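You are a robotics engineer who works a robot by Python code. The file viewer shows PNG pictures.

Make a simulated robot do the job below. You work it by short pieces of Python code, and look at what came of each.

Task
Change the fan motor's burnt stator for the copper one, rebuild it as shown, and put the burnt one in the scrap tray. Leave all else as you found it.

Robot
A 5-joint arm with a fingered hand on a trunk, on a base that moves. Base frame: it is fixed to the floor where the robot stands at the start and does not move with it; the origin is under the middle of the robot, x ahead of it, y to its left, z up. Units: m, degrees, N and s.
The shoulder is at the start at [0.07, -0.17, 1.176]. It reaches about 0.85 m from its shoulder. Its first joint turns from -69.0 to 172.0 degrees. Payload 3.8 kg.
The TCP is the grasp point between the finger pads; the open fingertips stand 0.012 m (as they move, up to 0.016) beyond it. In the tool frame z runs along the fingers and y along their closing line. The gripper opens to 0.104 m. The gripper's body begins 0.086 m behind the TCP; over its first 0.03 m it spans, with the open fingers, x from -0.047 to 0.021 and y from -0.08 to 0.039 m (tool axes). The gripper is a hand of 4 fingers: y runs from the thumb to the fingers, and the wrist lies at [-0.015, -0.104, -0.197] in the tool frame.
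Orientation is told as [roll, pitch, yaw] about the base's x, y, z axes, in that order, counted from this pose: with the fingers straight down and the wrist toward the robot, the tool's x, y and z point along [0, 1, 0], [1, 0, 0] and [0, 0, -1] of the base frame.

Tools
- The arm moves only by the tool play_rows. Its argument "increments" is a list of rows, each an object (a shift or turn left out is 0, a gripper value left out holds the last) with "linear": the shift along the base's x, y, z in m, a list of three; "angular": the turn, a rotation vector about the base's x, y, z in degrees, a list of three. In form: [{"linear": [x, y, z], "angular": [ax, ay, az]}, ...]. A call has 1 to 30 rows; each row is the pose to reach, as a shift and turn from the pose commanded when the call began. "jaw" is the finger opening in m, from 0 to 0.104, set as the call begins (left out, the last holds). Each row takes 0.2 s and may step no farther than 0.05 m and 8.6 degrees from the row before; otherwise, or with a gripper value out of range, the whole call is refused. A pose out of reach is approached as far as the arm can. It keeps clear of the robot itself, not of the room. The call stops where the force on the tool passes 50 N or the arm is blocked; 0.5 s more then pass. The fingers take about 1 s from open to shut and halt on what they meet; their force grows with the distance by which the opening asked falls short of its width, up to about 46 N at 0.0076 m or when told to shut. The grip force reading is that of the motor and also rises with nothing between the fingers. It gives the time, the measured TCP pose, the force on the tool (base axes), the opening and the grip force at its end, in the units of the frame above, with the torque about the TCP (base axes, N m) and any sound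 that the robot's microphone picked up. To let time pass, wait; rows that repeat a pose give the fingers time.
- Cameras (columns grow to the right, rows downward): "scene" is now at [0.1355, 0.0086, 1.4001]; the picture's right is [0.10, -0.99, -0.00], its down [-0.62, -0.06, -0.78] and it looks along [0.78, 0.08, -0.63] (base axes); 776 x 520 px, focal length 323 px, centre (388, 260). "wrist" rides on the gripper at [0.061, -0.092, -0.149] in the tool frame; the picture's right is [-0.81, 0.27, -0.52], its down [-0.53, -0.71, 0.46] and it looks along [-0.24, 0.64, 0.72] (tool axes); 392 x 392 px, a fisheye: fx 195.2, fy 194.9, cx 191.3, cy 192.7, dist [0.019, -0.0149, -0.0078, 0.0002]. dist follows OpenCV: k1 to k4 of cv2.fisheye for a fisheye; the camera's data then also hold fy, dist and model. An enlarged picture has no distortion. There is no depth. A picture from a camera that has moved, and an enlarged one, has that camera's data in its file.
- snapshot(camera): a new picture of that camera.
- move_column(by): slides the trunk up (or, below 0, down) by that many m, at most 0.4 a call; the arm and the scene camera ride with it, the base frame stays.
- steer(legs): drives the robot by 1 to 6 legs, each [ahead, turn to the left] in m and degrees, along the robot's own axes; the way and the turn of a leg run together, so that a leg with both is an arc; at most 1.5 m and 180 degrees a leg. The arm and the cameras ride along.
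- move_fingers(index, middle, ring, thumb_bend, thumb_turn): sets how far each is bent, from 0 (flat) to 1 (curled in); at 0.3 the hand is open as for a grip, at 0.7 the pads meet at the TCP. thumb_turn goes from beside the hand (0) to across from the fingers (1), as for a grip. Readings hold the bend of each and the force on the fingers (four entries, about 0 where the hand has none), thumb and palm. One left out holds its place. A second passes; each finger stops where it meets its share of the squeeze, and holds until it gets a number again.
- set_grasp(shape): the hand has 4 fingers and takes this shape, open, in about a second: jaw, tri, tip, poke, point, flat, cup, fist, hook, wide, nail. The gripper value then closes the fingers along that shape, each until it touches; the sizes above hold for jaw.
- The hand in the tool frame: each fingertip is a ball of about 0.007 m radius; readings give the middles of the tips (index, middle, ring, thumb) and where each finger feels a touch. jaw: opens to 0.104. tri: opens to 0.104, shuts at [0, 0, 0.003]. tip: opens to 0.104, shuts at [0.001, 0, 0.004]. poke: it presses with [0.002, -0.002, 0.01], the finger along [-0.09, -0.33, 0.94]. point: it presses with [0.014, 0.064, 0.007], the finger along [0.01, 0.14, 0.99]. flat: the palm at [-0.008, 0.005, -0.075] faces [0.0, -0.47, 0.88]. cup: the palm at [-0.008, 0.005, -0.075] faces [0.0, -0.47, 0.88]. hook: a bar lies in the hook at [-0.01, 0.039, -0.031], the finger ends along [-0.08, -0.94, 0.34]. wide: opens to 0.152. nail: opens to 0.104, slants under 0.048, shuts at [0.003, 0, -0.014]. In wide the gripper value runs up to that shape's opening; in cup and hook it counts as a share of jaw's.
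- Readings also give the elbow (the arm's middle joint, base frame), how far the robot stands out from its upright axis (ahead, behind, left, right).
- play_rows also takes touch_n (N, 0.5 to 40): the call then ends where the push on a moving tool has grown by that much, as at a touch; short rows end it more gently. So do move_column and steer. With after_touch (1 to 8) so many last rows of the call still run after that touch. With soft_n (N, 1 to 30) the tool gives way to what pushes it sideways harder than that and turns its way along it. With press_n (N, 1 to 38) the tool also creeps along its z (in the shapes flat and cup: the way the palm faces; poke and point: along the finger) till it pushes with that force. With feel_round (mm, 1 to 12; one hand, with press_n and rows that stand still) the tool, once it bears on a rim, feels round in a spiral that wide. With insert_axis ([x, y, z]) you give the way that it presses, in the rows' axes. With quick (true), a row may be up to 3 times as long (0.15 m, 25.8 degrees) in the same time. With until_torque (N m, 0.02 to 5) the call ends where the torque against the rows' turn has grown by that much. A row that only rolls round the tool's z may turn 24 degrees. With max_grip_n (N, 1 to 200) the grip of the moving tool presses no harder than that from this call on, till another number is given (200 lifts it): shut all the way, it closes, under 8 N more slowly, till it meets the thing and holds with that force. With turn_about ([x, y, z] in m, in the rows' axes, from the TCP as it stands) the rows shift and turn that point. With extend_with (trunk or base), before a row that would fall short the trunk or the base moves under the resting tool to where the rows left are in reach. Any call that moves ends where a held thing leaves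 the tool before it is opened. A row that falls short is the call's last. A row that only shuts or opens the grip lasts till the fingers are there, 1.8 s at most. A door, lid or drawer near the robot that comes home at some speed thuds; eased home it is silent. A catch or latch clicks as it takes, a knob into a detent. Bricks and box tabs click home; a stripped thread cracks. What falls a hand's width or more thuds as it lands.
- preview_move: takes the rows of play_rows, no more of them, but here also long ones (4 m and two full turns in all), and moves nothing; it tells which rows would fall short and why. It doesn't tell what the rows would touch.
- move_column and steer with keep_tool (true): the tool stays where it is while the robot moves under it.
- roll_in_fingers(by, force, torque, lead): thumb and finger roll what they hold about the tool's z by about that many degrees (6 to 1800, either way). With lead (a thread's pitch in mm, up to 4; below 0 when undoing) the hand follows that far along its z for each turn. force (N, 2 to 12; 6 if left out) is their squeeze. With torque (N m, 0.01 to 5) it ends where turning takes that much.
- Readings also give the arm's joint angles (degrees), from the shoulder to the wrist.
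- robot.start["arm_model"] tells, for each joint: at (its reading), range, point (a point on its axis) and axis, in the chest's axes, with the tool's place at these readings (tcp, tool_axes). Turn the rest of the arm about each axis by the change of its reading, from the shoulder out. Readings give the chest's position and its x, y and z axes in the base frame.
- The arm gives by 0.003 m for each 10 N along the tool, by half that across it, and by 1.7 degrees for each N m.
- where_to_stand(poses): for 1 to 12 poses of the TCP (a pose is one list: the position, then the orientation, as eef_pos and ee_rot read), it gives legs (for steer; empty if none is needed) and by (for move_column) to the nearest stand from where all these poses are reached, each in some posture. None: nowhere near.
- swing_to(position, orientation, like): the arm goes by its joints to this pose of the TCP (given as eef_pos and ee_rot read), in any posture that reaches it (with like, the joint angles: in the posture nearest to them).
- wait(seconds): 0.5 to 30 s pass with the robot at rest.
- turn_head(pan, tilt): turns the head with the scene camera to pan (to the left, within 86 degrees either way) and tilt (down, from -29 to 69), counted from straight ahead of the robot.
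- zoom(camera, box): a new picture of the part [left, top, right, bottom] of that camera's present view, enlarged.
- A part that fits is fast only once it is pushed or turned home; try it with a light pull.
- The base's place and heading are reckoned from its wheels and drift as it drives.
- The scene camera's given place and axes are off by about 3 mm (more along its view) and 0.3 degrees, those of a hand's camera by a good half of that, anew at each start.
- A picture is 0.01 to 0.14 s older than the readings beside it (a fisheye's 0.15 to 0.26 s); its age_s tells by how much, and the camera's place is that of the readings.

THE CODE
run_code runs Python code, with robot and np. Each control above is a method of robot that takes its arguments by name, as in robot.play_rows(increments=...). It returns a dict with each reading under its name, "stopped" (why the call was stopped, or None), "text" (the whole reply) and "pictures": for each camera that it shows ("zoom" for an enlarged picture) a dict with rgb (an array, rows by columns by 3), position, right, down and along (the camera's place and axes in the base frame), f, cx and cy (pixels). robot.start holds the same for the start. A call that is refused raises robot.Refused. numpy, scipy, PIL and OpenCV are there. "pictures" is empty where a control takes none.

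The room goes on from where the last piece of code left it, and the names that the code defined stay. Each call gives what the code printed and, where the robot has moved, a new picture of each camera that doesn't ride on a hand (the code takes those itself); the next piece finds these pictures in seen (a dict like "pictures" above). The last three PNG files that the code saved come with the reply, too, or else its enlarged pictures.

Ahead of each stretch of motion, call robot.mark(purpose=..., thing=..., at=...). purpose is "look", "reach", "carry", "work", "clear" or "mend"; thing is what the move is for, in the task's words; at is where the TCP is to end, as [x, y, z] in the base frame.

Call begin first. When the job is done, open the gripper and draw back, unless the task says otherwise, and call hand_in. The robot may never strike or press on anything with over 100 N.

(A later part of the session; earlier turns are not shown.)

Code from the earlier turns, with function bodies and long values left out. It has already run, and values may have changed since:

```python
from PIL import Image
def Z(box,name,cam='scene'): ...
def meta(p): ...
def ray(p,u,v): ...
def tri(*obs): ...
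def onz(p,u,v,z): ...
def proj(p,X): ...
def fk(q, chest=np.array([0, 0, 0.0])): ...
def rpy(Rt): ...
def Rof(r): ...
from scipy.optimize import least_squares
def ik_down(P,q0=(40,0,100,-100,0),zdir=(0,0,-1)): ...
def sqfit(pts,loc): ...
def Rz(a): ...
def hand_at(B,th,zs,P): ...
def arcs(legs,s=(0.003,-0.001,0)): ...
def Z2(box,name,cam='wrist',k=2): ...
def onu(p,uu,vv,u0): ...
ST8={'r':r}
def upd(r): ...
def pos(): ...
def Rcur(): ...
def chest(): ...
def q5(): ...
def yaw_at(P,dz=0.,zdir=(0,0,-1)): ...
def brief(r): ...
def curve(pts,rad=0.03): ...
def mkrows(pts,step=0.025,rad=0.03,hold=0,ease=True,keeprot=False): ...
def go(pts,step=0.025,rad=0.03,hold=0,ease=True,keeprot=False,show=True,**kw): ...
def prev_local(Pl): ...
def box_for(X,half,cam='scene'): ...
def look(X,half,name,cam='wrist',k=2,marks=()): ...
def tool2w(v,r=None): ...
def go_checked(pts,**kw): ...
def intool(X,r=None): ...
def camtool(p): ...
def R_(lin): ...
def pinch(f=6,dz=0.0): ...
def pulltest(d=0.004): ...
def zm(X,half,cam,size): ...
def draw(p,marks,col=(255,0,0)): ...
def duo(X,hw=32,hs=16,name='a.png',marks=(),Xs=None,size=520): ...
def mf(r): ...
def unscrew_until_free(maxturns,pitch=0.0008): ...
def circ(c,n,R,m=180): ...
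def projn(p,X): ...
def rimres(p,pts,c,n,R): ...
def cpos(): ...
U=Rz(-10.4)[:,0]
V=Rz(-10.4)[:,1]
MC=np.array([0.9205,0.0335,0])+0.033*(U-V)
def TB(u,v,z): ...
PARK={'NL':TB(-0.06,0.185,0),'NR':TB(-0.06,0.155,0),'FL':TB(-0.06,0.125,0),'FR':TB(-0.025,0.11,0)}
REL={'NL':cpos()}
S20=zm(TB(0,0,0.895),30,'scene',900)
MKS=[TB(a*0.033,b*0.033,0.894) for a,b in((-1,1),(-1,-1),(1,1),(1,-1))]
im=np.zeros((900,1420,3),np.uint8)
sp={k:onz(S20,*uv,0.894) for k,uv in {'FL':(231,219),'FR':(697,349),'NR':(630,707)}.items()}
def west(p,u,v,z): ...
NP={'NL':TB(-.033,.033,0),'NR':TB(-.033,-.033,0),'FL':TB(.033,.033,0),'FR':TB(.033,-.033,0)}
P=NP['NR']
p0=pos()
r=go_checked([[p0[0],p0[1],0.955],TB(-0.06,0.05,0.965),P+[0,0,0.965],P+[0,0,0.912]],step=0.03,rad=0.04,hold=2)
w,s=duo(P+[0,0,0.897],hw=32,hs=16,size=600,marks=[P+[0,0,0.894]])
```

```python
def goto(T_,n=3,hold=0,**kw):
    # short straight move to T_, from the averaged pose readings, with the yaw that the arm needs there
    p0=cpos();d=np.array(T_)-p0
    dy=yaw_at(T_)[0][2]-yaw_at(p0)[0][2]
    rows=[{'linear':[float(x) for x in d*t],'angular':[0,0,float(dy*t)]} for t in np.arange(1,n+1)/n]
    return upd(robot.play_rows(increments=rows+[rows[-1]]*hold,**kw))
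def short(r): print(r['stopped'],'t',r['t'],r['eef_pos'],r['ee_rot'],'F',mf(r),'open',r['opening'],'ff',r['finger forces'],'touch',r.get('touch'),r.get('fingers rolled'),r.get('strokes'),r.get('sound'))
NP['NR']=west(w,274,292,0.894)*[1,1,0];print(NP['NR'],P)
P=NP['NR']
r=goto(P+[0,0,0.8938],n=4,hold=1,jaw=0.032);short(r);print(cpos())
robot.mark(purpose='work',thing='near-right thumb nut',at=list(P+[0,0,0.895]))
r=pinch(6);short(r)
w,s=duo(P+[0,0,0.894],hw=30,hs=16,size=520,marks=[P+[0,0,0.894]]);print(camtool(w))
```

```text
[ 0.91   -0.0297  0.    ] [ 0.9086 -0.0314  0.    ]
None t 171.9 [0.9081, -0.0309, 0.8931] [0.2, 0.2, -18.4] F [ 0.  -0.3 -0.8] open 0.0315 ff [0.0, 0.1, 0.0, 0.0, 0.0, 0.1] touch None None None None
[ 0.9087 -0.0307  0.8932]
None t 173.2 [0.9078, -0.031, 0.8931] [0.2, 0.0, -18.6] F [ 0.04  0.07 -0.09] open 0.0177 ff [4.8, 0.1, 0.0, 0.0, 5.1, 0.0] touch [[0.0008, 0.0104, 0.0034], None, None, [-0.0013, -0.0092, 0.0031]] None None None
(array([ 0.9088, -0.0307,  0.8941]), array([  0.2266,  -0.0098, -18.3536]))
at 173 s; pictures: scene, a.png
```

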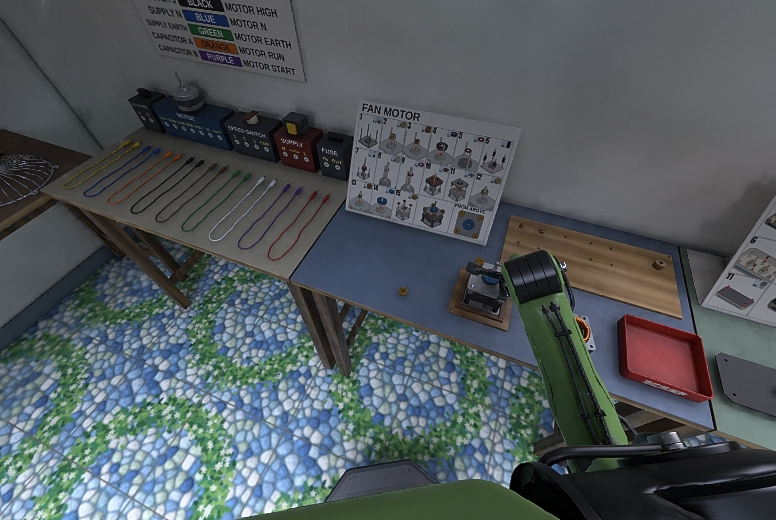

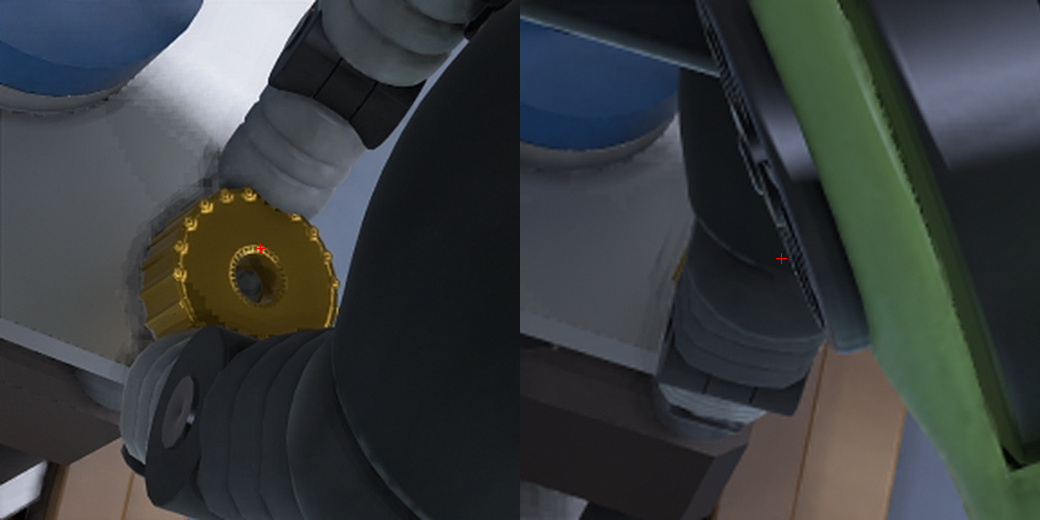

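```python
def strip(ims,name='a.png'): Image.fromarray(np.hstack(ims)).save(name)
def roll(by,**kw):
    r=upd(robot.roll_in_fingers(by=by,**kw));print('roll',r['stopped'],r.get('fingers rolled'),r.get('strokes'),r['eef_pos'],r['force'],r['opening'],[l for l in r['text'].split('\n') if 'sound' in l or 'hear' in l]);return r
def undo_coarse(P,turns=(360,360,300)):
    ims=[]
    for i,a in enumerate(turns):
        if i: upd(robot.play_rows(increments=[R_([0,0,0.0007])]))
        roll(-a);ims.append(zm(P+[0,0,0.895],22,'wrist',380)['rgb'])
    return ims
def undo_fine(P,ims,n=6,by=90):
    for i in range(n):
        pinch(5);r=pulltest(0.004);f=mf(r);print('  pull',f,r['opening'],r['finger forces'])
        if f[2]>-1.8 or r['opening']<0.011: 
            ims.append(zm(P+[0,0,0.897],22,'wrist',380)['rgb']);return True
        upd(robot.play_rows(increments=[R_([0,0,-0.004])]))
        roll(-by,force=5)
    return False
ims=undo_coarse(P);strip(ims)
```

```text
roll None -360.0 11 [0.9079, -0.0309, 0.8933] [0.5, 0.4, -0.5] 0.0262 []
roll None -357.0 11 [0.9093, -0.0295, 0.894] [0.2, -0.3, 0.4] 0.0283 []
roll None -299.0 10 [0.9099, -0.0301, 0.8943] [-0.2, 0.1, 0.1] 0.0271 []
at 244 s; pictures: scene, a.png
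```

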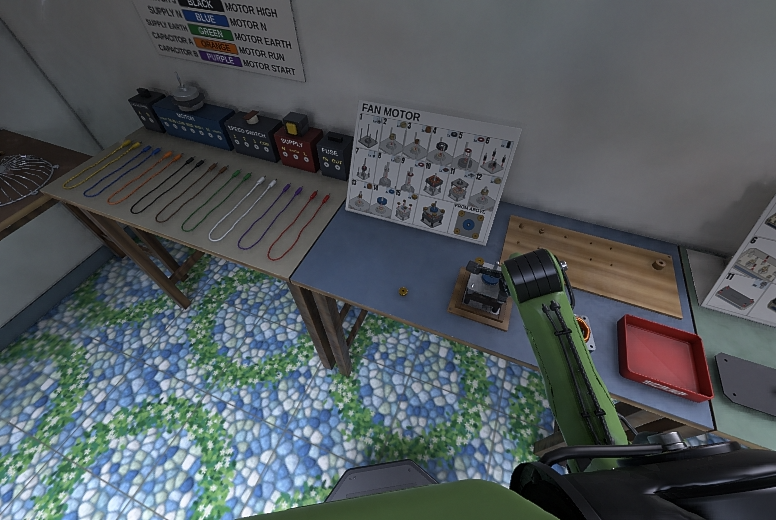

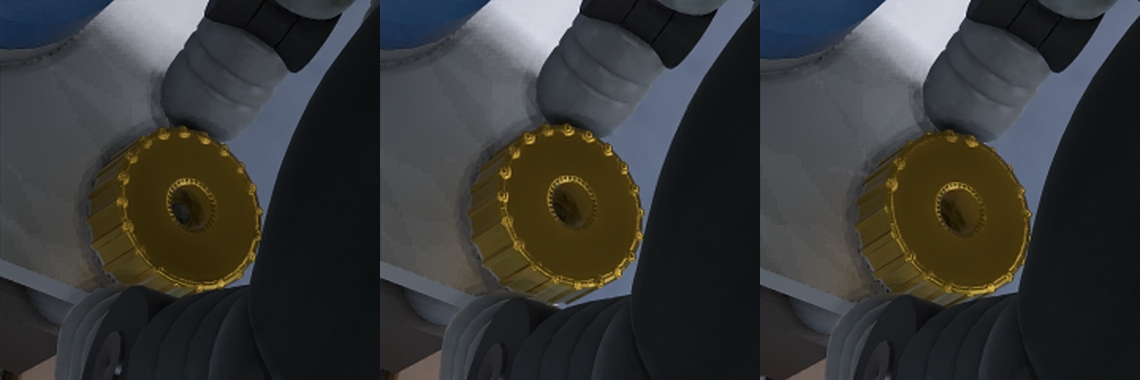

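```python
ims=[];free=undo_fine(P,ims);print(free);short(ST8['r'])
if not ims: ims=[zm(P+[0,0,0.897],22,'wrist',380)['rgb']]
strip(ims)
```

```text
pull [-0.2   0.04 -4.25] 0.0152 [4.3, 0.0, 0.0, 0.1, 4.2, 0.1]
roll None -89.0 4 [0.9087, -0.0303, 0.8938] [0.3, -0.3, 0.0] 0.0253 []
  pull [ 0.22 -0.49 -0.45] 0.0154 [2.9, 0.1, 0.0, 0.0, 2.3, 0.1]
True
None t 259.1 [0.9092, -0.0291, 0.8979] [0.2, 0.0, -18.5] F [ 0.22 -0.49 -0.45] open 0.0154 ff [2.9, 0.1, 0.0, 0.0, 2.3, 0.1] touch [[-0.0007, 0.0097, 0.0036], None, None, [-0.0021, -0.0104, 0.0031]] None None None
at 259 s; pictures: scene, a.png
```

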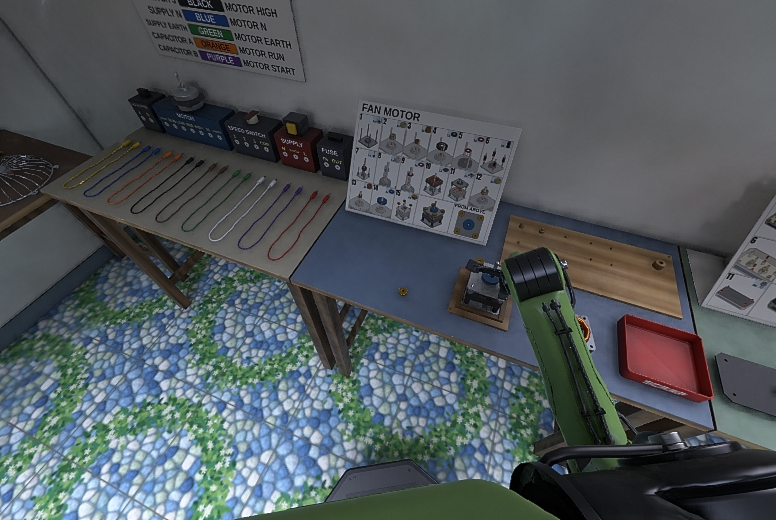

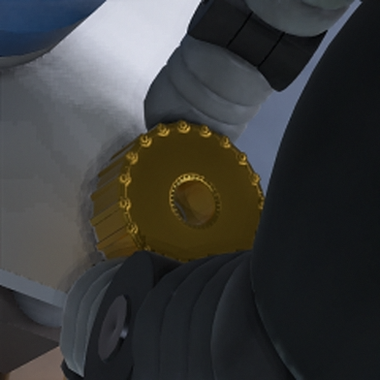

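```python
def park(k):
    Q=PARK[k];p0=pos()
    robot.mark(purpose='carry',thing=NAME[k],at=list(Q+[0,0,0.813]))
    upd(robot.play_rows(increments=[R_([0,0,z]) for z in(0.003,0.008,0.014)],max_grip_n=6));p0=pos()
    r=go_checked([[p0[0],p0[1],0.967],Q+[0,0,0.967],Q+[0,0,0.822]],step=0.032,rad=0.035 if k!='FL' else 0.05,show=False)
    d=Q+[0,0,0.808]-cpos()
    r=upd(robot.play_rows(increments=[R_([d[0],d[1],d[2]*t]) for t in np.arange(1,6)/5],touch_n=2));short(r)
    robot.mark(purpose='clear',thing=NAME[k],at=list(Q+[0,0,0.84]))
    r=upd(robot.play_rows(increments=[R_([0,0,0])]*3,jaw=0.034));REL[k]=cpos()
    return zm(pos()-[0,0,0.002],30,'wrist',520)
NAME={'NL':'near-left thumb nut','NR':'near-right thumb nut','FL':'far-left thumb nut','FR':'far-right thumb nut'}
PARK['NR']=TB(-0.06,0.152,0);PARK['FL']=TB(-0.06,0.119,0)
w=park('NR');strip([w['rgb']]);print(REL,PARK)
```

```text
stopped in row 5: the force on the tool changed by as much as was asked; the commanded pose now lies on the row's line, as far along as the tool got t 265.1 [0.9144, 0.155, 0.8125] [-0.2, 0.1, 23.3] F [0.3 0.8 1. ] open 0.016 ff [3.2, 0.1, 0.0, 0.0, 2.4, 0.0] touch [[0.0009, 0.0113, 0.0068], None, None, [-0.0019, -0.0114, 0.0027]] None None None
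{'NL': array([0.923 , 0.1853, 0.813 ]), 'NR': array([0.9157, 0.154 , 0.813 ])} {'NL': array([0.9214, 0.1879, 0.    ]), 'NR': array([0.9154, 0.1554, 0.    ]), 'FL': array([0.9095, 0.123 , 0.    ]), 'FR': array([0.9423, 0.1078, 0.    ])}
at 267 s; pictures: scene, a.png
```

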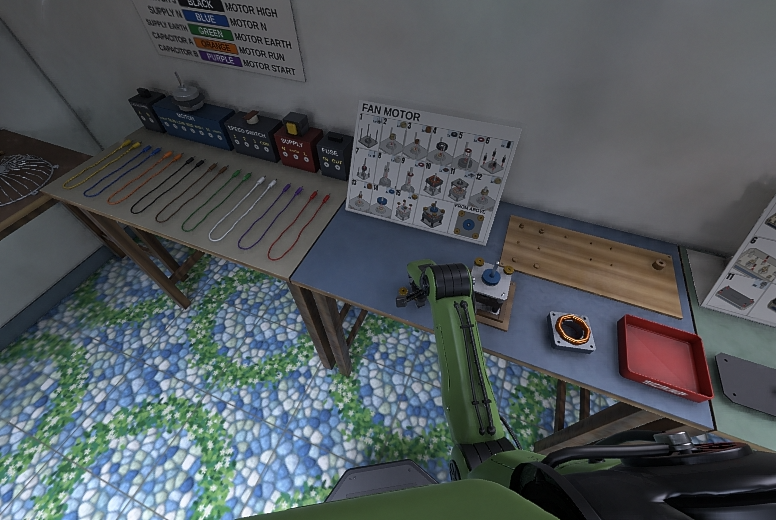

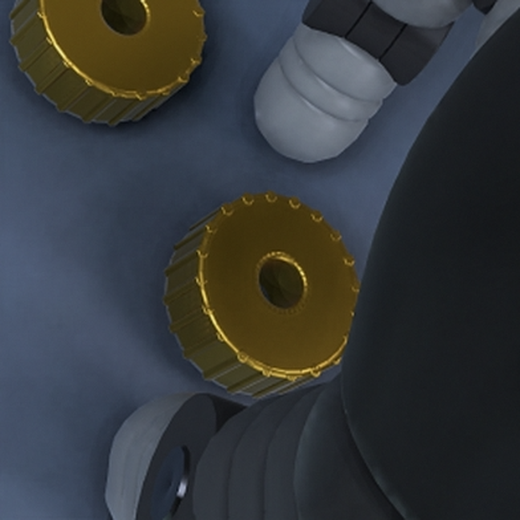

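```python
def approach(k,z=0.912):
    P=NP[k];p0=pos()
    robot.mark(purpose='reach',thing=NAME[k],at=list(P+[0,0,0.894]))
    r=go_checked([[p0[0],p0[1],0.967],P+[0,0,0.967],P+[0,0,z]],step=0.032,rad=0.03,hold=2,show=False,jaw=0.034);short(r)
    return duo(P+[0,0,0.897],hw=32,hs=16,size=520,marks=[P+[0,0,0.894]])
NP['FL']=TB(.033,.033,0)+[0.0004,0.0009,0];NP['FR']=TB(.033,-.033,0)+[0.0004,0.0009,0]
w,s=approach('FL');print(camtool(w))
```

```text
None t 270.9 [0.9844, 0.0218, 0.9101] [0.2, -0.1, -8.2] F [-0.12  0.05 -0.18] open 0.0327 ff [0.0, 0.0, 0.0, 0.0, 0.0, 0.0] touch None None None None
(array([0.9858, 0.0216, 0.9119]), array([ 0.2434, -0.0131, -8.0945]))
at 271 s; pictures: scene, a.png
```

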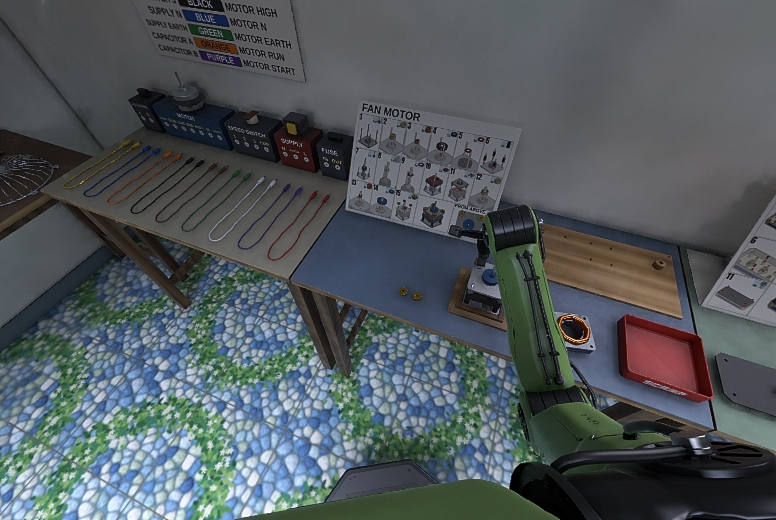

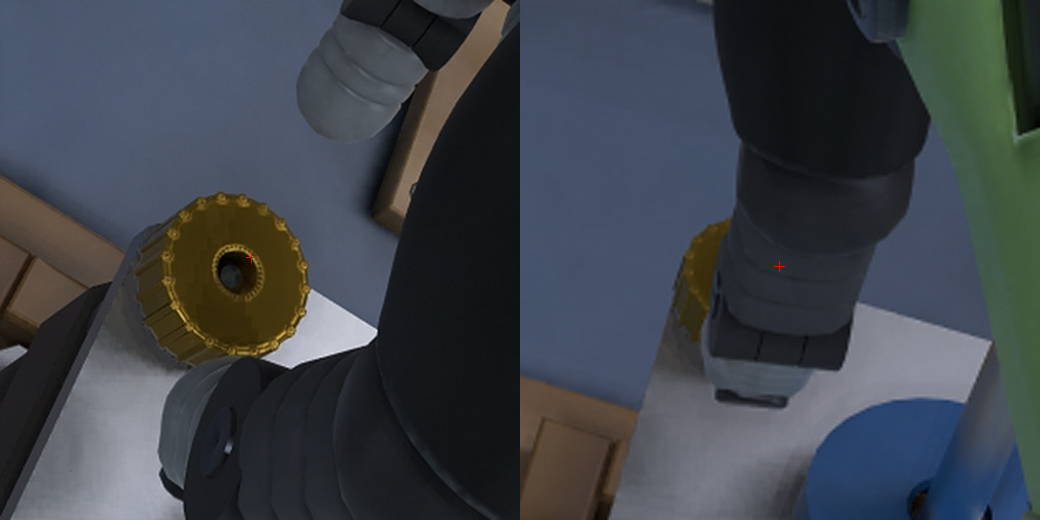

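```python
k='FL';P=west(w,238,271,0.894)*[1,1,0];print(P,NP[k]);NP[k]=P=(P+NP[k])/2
r=goto(P+[0,0,0.8947],n=4,hold=1,jaw=0.031);short(r);print(cpos())
robot.mark(purpose='work',thing=NAME[k],at=list(P+[0,0,0.895]))
r=pinch(6);short(r)
assert abs(mf(r)).max()<2.5 and r['opening']>0.012
def undo_coarse(P,turns=(360,360,360),dz=0.0004):
    ims=[]
    for i,a in enumerate(turns):
        if i: upd(robot.play_rows(increments=[R_([0,0,dz])]))
        roll(-a);ims.append(zm(P+[0,0,0.895],22,'wrist',300)['rgb'])
    return ims
def undo_fine(P,ims,n=6,by=90):
    for i in range(n):
        pinch(5);r=pulltest(0.004);f=mf(r);print('  pull',f,r['opening'],r['finger forces'])
        if f[2]>-1.8 or r['opening']<0.011: 
            ims.append(zm(P+[0,0,0.897],22,'wrist',300)['rgb']);return True
        upd(robot.play_rows(increments=[R_([0,0,-0.004])]))
        roll(-by,force=5)
    return False
ims=undo_coarse(P);free=undo_fine(P,ims);print(free);short(ST8['r']);strip(ims)
```

```text
[0.9857 0.023  0.    ] [0.9858 0.0225 0.    ]
None t 271.9 [0.9852, 0.024, 0.8953] [0.3, -0.1, -7.2] F [-0.4  1.1  0.3] open 0.0303 ff [0.0, 0.0, 0.1, 0.1, 0.1, 0.1] touch None None None None
[0.9853 0.0234 0.8953]
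None t 273.6 [0.9851, 0.0235, 0.8953] [0.3, -0.2, -7.2] F [1.55 0.05 0.25] open 0.0128 ff [7.5, 0.0, 0.0, 0.1, 4.9, 0.1] touch [[-0.0008, 0.0101, 0.0048], None, None, [0.0004, -0.011, 0.0041]] None None None
roll None -359.0 10 [0.9842, 0.0226, 0.8957] [0.0, -0.7, 1.1] 0.0236 []
roll None -360.0 11 [0.9842, 0.0226, 0.8958] [0.2, 0.8, -0.1] 0.0199 []
roll None -359.0 11 [0.9846, 0.0228, 0.8961] [-1.0, -0.7, -0.3] 0.0245 []
  pull [ 0.42 -0.76  2.8 ] 0.0131 [3.5, 0.1, 0.0, 0.0, 1.4, 0.0]
True
None t 347.2 [0.9855, 0.0237, 0.9038] [0.2, -0.4, -7.2] F [ 0.42 -0.76  2.8 ] open 0.0131 ff [3.5, 0.1, 0.0, 0.0, 1.4, 0.0] touch [[-0.0003, 0.0086, 0.0094], None, None, [0.0012, -0.0098, 0.0085]] None None None
at 347 s; pictures: scene, a.png
```

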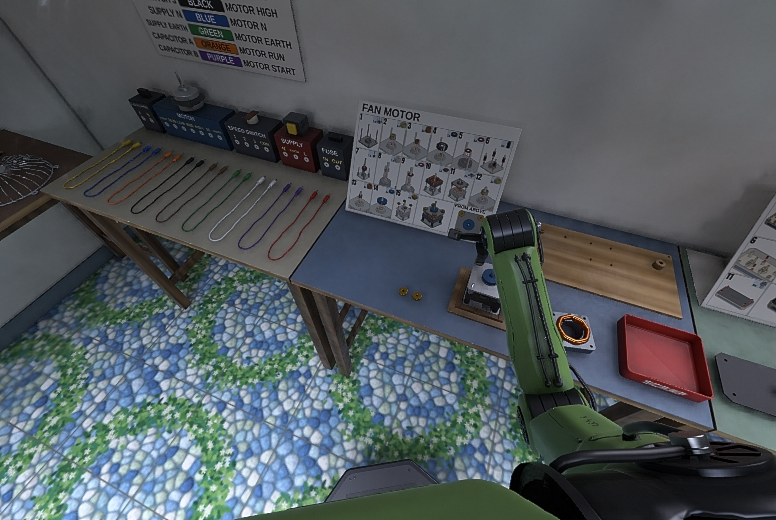

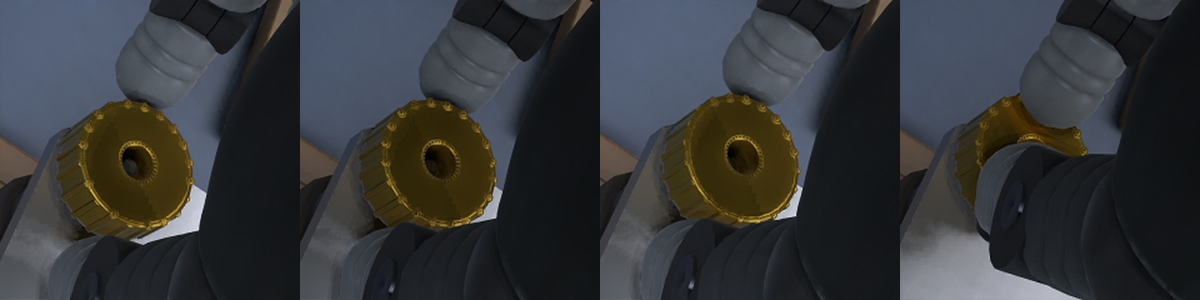

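```python
robot.mark(purpose='mend',thing=NAME[k],at=list(P+[0,0,0.8938]))
r=upd(robot.play_rows(increments=[R_([0,0,0])]*3,jaw=0.031));short(r)
ims=[zm(P+[0,0,0.895],22,'wrist',300)['rgb']]
r=goto(P+[-0.0005,0,0.8938],n=3,hold=1);short(r);print(cpos())
robot.mark(purpose='work',thing=NAME[k],at=list(P+[0,0,0.895]))
def undo_fine(P,ims,n=6,by=90,d=0.0028):
    for i in range(n):
        pinch(6);r=pulltest(d);f=mf(r);print('  pull',f,r['eef_pos'],r['opening'],r['finger forces'],r.get('touch'))
        if f[2]>-1.2 or r['opening']<0.011: 
            ims.append(zm(P+[0,0,0.897],22,'wrist',300)['rgb']);return True
        upd(robot.play_rows(increments=[R_([0,0,-d])]))
        roll(-by,force=5)
    return False
free=undo_fine(P,ims,n=4);print(free);short(ST8['r']);strip(ims)
```

```text
None t 349.7 [0.9865, 0.0265, 0.903] [0.3, -0.3, -7.1] F [ 0.05 -0.04  0.13] open 0.0319 ff [0.1, 0.1, 0.0, 0.0, 0.1, 0.0] touch None None None None
None t 350.7 [0.9828, 0.0224, 0.8908] [0.2, -0.4, -7.3] F [-0.8  0.   1.2] open 0.0319 ff [0.0, 0.0, 0.1, 0.1, 1.9, 0.0] touch [None, None, None, [0.0033, -0.0274, 0.011]] None None None
[0.9829 0.0214 0.8917]
  pull [-0.48  0.73 -2.8 ] [0.9832, 0.0217, 0.892] 0.0128 [4.3, 0.1, 0.0, 0.1, 4.7, 0.0] [[0.0005, 0.0137, 0.0041], None, None, [-0.0004, -0.0065, 0.0028]]
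roll it turns too hard, or the strokes slip, at about 0.04 N m -65.0 2 [0.981, 0.0212, 0.8907] [0.8, -0.3, 3.7] 0.0205 []
  pull [ 0.14 -0.77 -2.24] [0.9814, 0.0204, 0.8932] 0.0165 [4.5, 0.1, 0.0, 0.1, 4.8, 0.0] [[0.0008, 0.013, 0.0033], None, None, [0.0007, -0.0061, 0.0016]]
roll None -93.0 3 [0.982, 0.0214, 0.891] [0.4, -0.1, 0.8] 0.0248 []
  pull [-2.09 -0.25 -2.51] [0.9832, 0.0211, 0.8944] 0.0126 [4.0, 0.1, 0.0, 0.0, 6.2, 0.0] [[0.001, 0.0115, 0.0043], None, None, [0.0, -0.0066, 0.0024]]
roll None -87.0 3 [0.9829, 0.0202, 0.8922] [0.0, -0.6, 1.9] 0.021 []
  pull [ 0.08 -0.26 -0.36] [0.9825, 0.0199, 0.8929] 0.0162 [1.6, 0.0, 0.0, 0.0, 1.3, 0.0] [[0.0007, 0.0115, 0.0047], None, None, [0.0016, -0.0065, 0.003]]
True
None t 384.0 [0.9825, 0.0199, 0.8929] [0.1, -0.4, -7.4] F [ 0.08 -0.26 -0.36] open 0.0162 ff [1.6, 0.0, 0.0, 0.0, 1.3, 0.0] touch [[0.0007, 0.0115, 0.0047], None, None, [0.0016, -0.0065, 0.003]] None None None
at 384 s; pictures: scene, a.png
```

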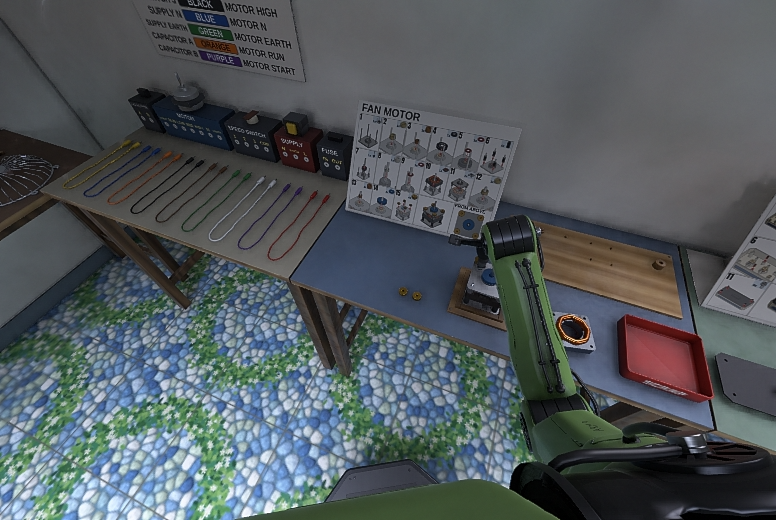

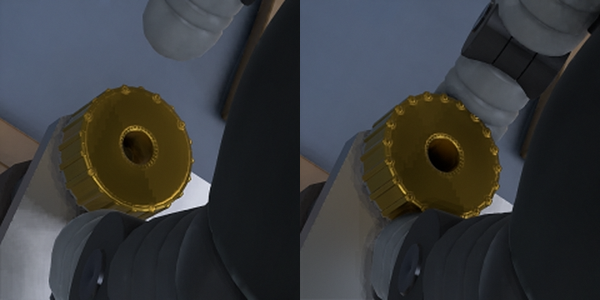

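```python
r=upd(robot.play_rows(increments=[R_([0.001,0.001,z]) for z in(0.0,0.0015,0.003,0.004,0.004,0.004)],jaw=0.0,max_grip_n=7));short(r);print(cpos())
strip([zm(P+[0,0,0.897],22,'wrist',400)['rgb']])
```

```text
None t 385.5 [0.9846, 0.0217, 0.8979] [0.1, -0.4, -7.4] F [-0.92 -0.83 -0.16] open 0.0149 ff [1.8, 0.0, 0.0, 0.0, 2.7, 0.1] touch [[0.0028, 0.011, 0.0048], None, None, [0.0021, -0.0071, 0.0041]] None None None
[0.9849 0.0209 0.8982]
at 385 s; pictures: scene, a.png
```

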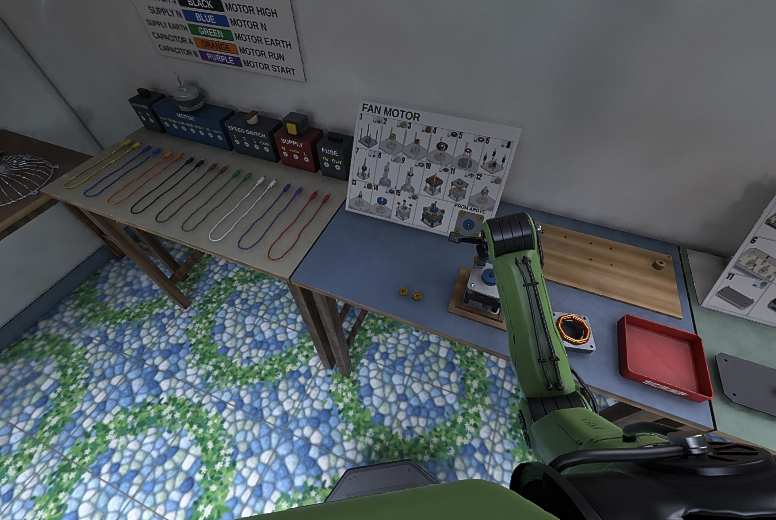

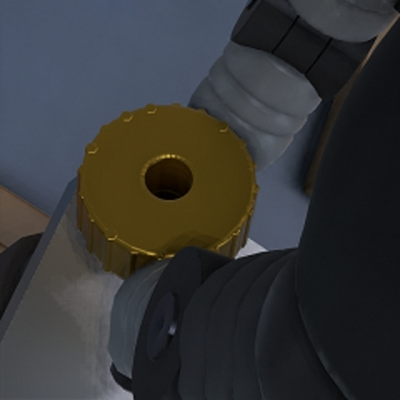

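```python
robot.mark(purpose='mend',thing=NAME[k],at=list(P+[0,0,0.894]))
r=upd(robot.play_rows(increments=[R_([0,0,z]) for z in(-0.0015,-0.003,-0.0045,-0.0045)],touch_n=3));short(r)
ims=[zm(P+[0,0,0.895],22,'wrist',400)['rgb']]
r=upd(robot.play_rows(increments=[R_([0,0,0])]*3,jaw=0.029));short(r);print(cpos())
w=zm(P+[0,0,0.895],22,'wrist',400);strip(ims+[w['rgb']])
```

```text
stopped in row 4: the force on the tool changed by as much as was asked; the commanded pose now lies on the row's line, as far along as the tool got t 386.7 [0.9834, 0.0216, 0.8973] [0.1, -0.4, -7.4] F [-0.3 -0.9  1. ] open 0.0137 ff [3.8, 0.0, 0.0, 0.0, 4.4, 0.1] touch [[0.0023, 0.012, 0.0048], None, None, [0.0013, -0.0075, 0.0042]] None None None
None t 388.8 [0.9838, 0.0223, 0.8961] [0.2, -0.3, -7.3] F [-0.38 -0.41  0.52] open 0.0302 ff [0.0, 0.0, 0.1, 0.0, 0.0, 0.0] touch None None None None
[0.9844 0.0218 0.897 ]
at 389 s; pictures: scene, a.png
```

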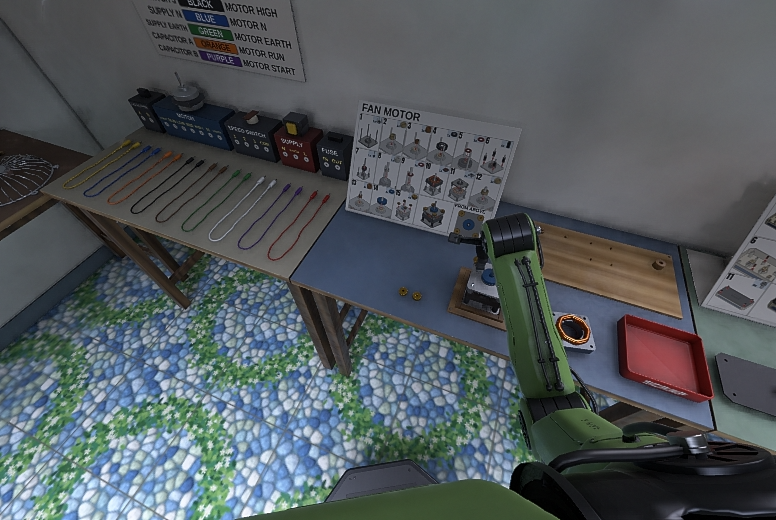

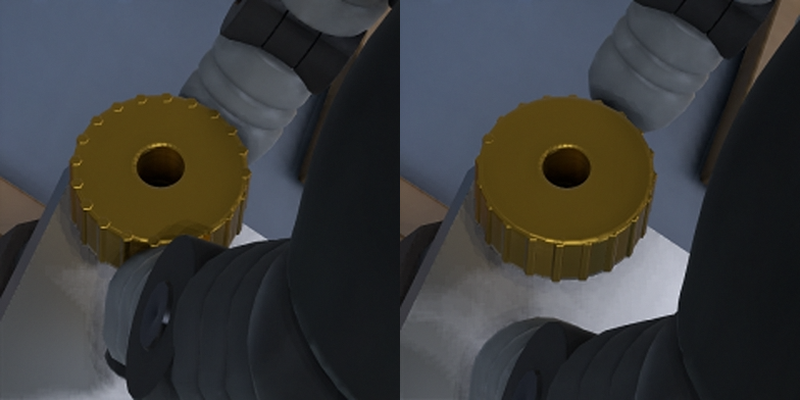

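```python
w=zm(P+[0,0,0.895],18,'wrist',800);s=zm(P+[0,0,0.895],12,'scene',800);strip([w['rgb'],s['rgb']])
```

```text
at 389 s; pictures: a.png
```

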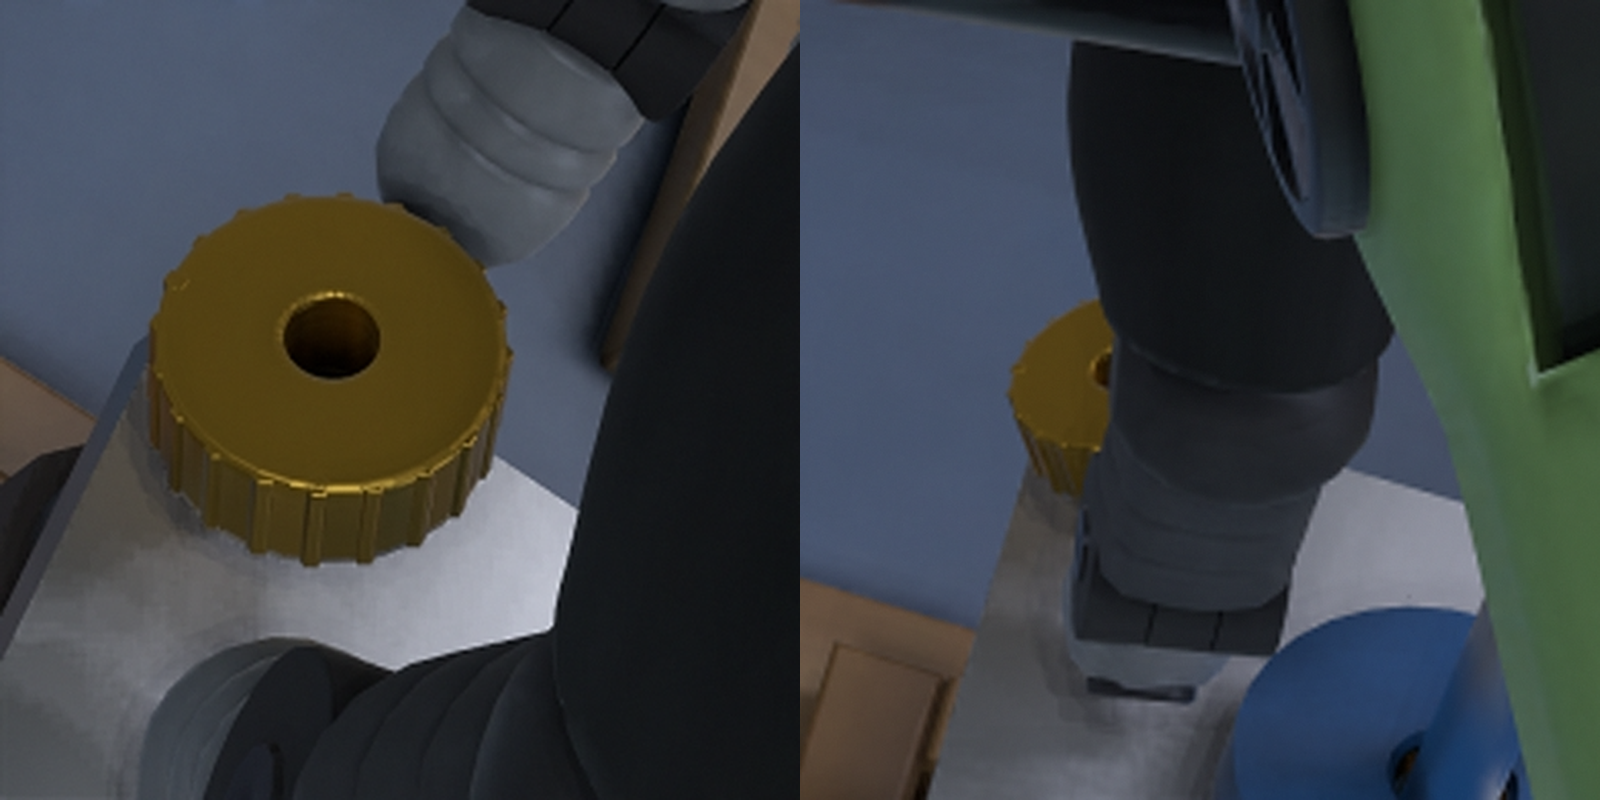

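```python
def fitnut(w,pts,rib,z):
    def f(v):
        n=np.array([v[2],v[3],1.]);n/=np.linalg.norm(n);c=np.array([v[0],v[1],z])
        o,d=ray(w,*rib[0]);X=o+d*((c-o)@n)/(d@n)
        return np.r_[rimres(w,pts,c,n,v[4]),(proj(w,X-0.008*n)-rib[1])*0.06]
    so=least_squares(f,[*onz(w,*np.mean(pts,0),z)[:2],0,0,0.0105]);v=so.x;n=np.array([v[2],v[3],1.]);n/=np.linalg.norm(n)
    _,e=camtool(w);return np.array([v[0],v[1],z])+Rof(e)@np.array([-0.0005,0.0025,0]),n,v[4],np.abs(so.fun).max()
pts=[(295,195),(345,195),(402,206),(447,232),(487,268),(505,305),(510,352),(500,398),(474,440),(428,472),(374,490),(318,492),(266,481),(217,457),(181,421),(158,372),(152,325),(168,278),(199,240),(243,211)]
for z in(0.895,0.897,0.899):
    c_,n_,R__,e_=fitnut(w,pts,((318,492),(313,563)),z);print(c_,n_,np.degrees(np.arccos(n_[2])),R__,e_,'mid',c_-0.004*n_,'hub',c_-0.012*n_)
print(P,cpos())
```

```text
[0.9901 0.0269 0.895 ] [0.1168 0.4617 0.8793] 28.438707883007496 0.011096472122864614 0.10280440167111972 mid [0.9896 0.0251 0.8915] hub [0.9887 0.0214 0.8845]
[0.9889 0.0278 0.897 ] [0.1148 0.4617 0.8796] 28.405913160056453 0.010942981937079073 0.10385630612891501 mid [0.9885 0.0259 0.8935] hub [0.9876 0.0222 0.8865]
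[0.9878 0.0286 0.899 ] [0.1126 0.4616 0.8799] 28.370199824490037 0.010789041800003254 0.10507211986684854 mid [0.9873 0.0268 0.8955] hub [0.9864 0.0231 0.8885]
[0.9857 0.0227 0.    ] [0.9844 0.0218 0.897 ]
at 389 s; pictures: none, as the robot has not moved
```

```python
r=upd(robot.play_rows(increments=[R_([0.002,0.002,0.0005]),R_([0.0035,0.0042,0.0007]),R_([0.0035,0.0042,0.0007])]));print(cpos())
r=pinch(4);short(r)
ims=[zm(P+[0,0,0.895],22,'wrist',400)['rgb']]
r=upd(robot.play_rows(increments=[R_(x) for x in([-0.0005,-0.0012,0],[-0.001,-0.0025,-0.0005],[-0.0015,-0.0035,-0.0015],[-0.0018,-0.004,-0.003],[-0.0018,-0.004,-0.0035],[-0.0018,-0.004,-0.0035],[-0.0018,-0.004,-0.0035])]));short(r);print(cpos())
strip(ims+[zm(P+[0,0,0.895],22,'wrist',400)['rgb']])
```

```text
[0.9886 0.026  0.8979]
None t 391.5 [0.9879, 0.0267, 0.8979] [0.5, -0.4, -7.0] F [ 0.13  0.09 -0.07] open 0.0181 ff [3.8, 0.0, 0.0, 0.0, 3.9, 0.1] touch [[0.0003, 0.0093, 0.0028], None, None, [-0.0012, -0.0113, 0.0029]] None None None
None t 393.2 [0.987, 0.0248, 0.8967] [0.4, -0.4, -7.1] F [2.14 2.26 2.03] open 0.0166 ff [5.4, 0.0, 0.0, 0.0, 3.4, 0.1] touch [[-0.0005, 0.0096, 0.0038], None, None, [-0.001, -0.0108, 0.0034]] None None None
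[0.9876 0.0245 0.8964]
at 393 s; pictures: scene, a.png
```

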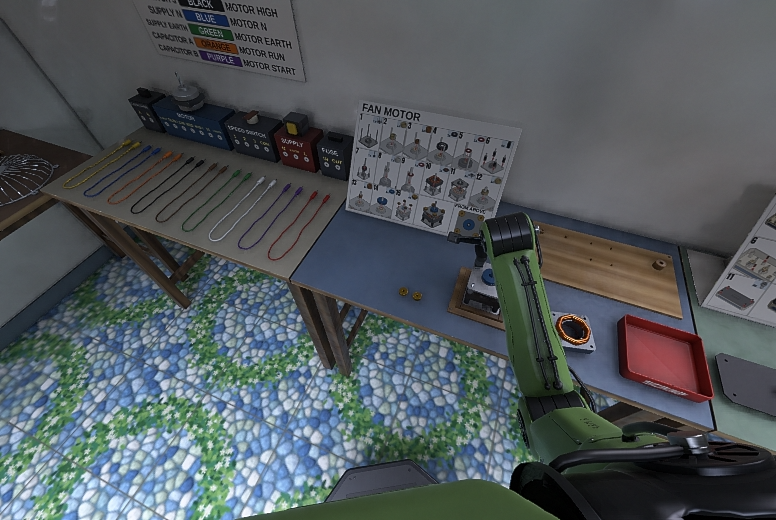

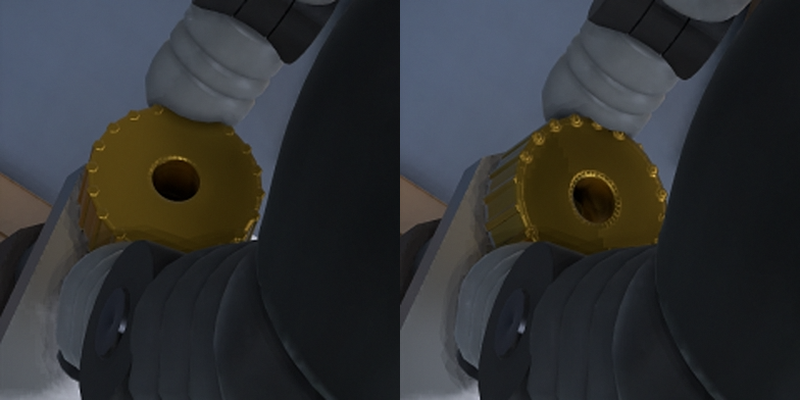

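```python
robot.mark(purpose='carry',thing=NAME[k],at=list(PARK[k]+[0,0,0.813]))
r=upd(robot.play_rows(increments=[R_([0.0012,0.0012,z]) for z in(0.001,0.003,0.006,0.010,0.015,0.015,0.015)],max_grip_n=5));short(r);print(cpos())
strip([zm(pos(),22,'wrist',400)['rgb']])
```

```text
None t 395.3 [0.9852, 0.025, 0.9081] [0.2, -0.3, -7.3] F [-0.16  0.02 -0.3 ] open 0.0161 ff [2.1, 0.0, 0.0, 0.0, 2.1, 0.0] touch [[-0.0007, 0.0079, 0.0038], None, None, [-0.0026, -0.0101, 0.0034]] None None None
[0.9856 0.0249 0.9087]
at 395 s; pictures: scene, a.png
```

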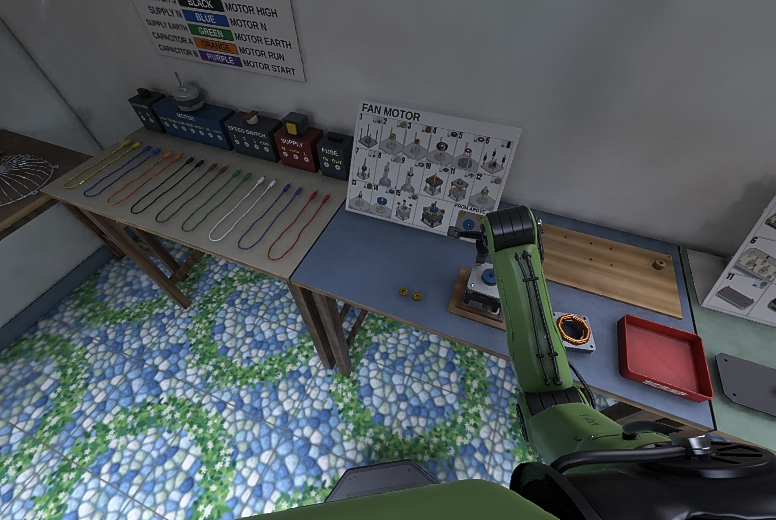

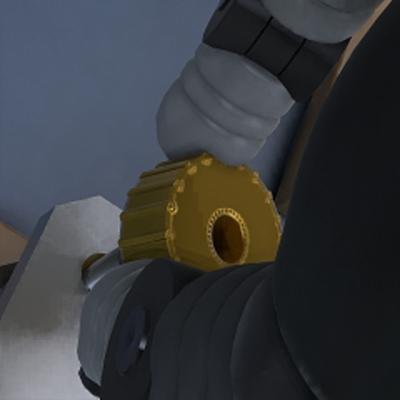

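```python
Q=PARK['FL'];p0=pos()
r=go_checked([[p0[0],p0[1],0.967],Q+[0,0,0.967],Q+[0,0,0.822]],step=0.03,rad=0.045,show=False,hold=2);short(r)
w=zm(pos()-[0,0,0.002],18,'wrist',600);s=zm(pos()-[0,0,0.002],12,'scene',600);strip([w['rgb'],s['rgb']]);print(cpos())
```

```text
None t 398.6 [0.9107, 0.1237, 0.823] [0.0, -0.3, 17.6] F [ 0.04  0.09 -0.21] open 0.0161 ff [2.0, 0.0, 0.0, 0.0, 2.1, 0.0] touch [[-0.0012, 0.0082, 0.0041], None, None, [-0.0019, -0.0102, 0.003]] None None None
[0.9111 0.1232 0.8233]
at 399 s; pictures: scene, a.png
```

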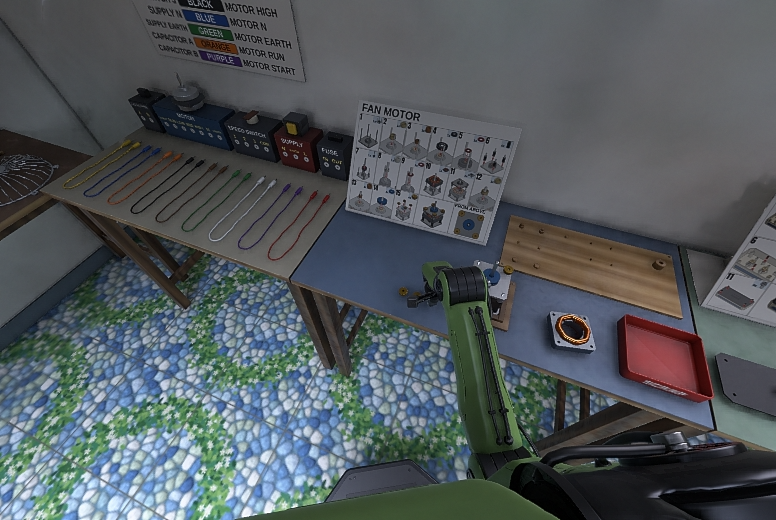

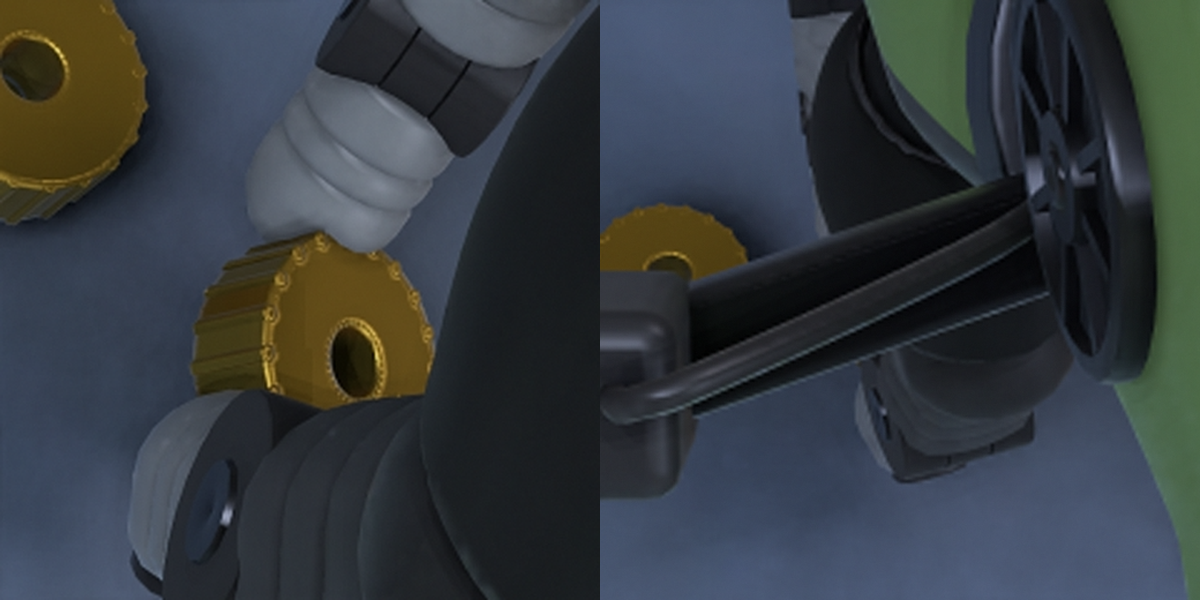

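```python
ex=Rcur()[:,0]*[1,1,0]
r=upd(robot.play_rows(increments=[R_([0,0,-0.003*i]) for i in range(1,6)],touch_n=1.8));short(r);print(cpos())
r=upd(robot.play_rows(increments=[R_(ex*a+[0,0,b]) for a,b in((0.0012,-0.0003),(0.0025,-0.0006),(0.0038,-0.001),(0.0038,-0.001),(0.0038,-0.001))]));short(r);print(cpos())
w=zm(pos()-[0,0,0.002],22,'wrist',500);strip([w['rgb']])
```

```text
stopped in row 5: the force on the tool changed by as much as was asked; the commanded pose now lies on the row's line, as far along as the tool got t 400.2 [0.9111, 0.1231, 0.8118] [0.0, -0.3, 17.6] F [0.4 0.7 1.3] open 0.0141 ff [1.6, 0.0, 0.1, 0.1, 2.7, 0.1] touch [[-0.0012, 0.0067, 0.0037], None, None, [0.0014, -0.0116, 0.0065]] None None None
[0.9111 0.1221 0.812 ]
None t 401.7 [0.9097, 0.1262, 0.8105] [0.2, -0.3, 17.8] F [-0.29 -0.24  2.07] open 0.01 ff [1.5, 0.0, 0.0, 0.0, 0.0, 0.0] touch [[0.0038, 0.0075, 0.0107], None, None, None] None None None
[0.9104 0.1257 0.8108]
at 402 s; pictures: scene, a.png
```

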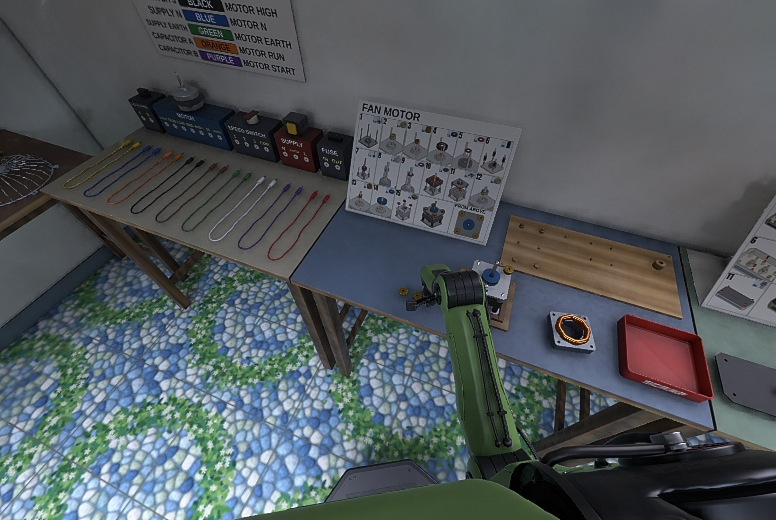

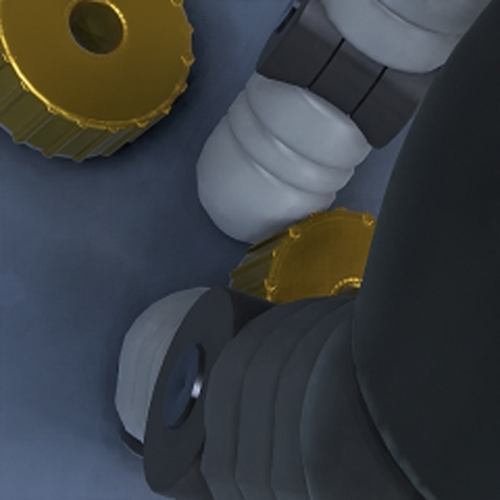

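```python
robot.mark(purpose='clear',thing=NAME[k],at=list(Q+[0,0,0.84]))
r=upd(robot.play_rows(increments=[R_([0,0,z]) for z in(0.002,0.002,0.003,0.012,0.025,0.025,0.025)],jaw=0.034));short(r)
w=zm(Q+[0,0,0.812],36,'wrist',600);s=zm(Q+[0,0.02,0.812],22,'scene',600);strip([w['rgb'],s['rgb']])
```

```text
None t 403.2 [0.9103, 0.1267, 0.8366] [0.2, -0.3, 17.8] F [-0.07 -0.01  0.27] open 0.0316 ff [0.0, 0.0, 0.1, 0.0, 0.0, 0.0] touch None None None None
at 403 s; pictures: scene, a.png
```

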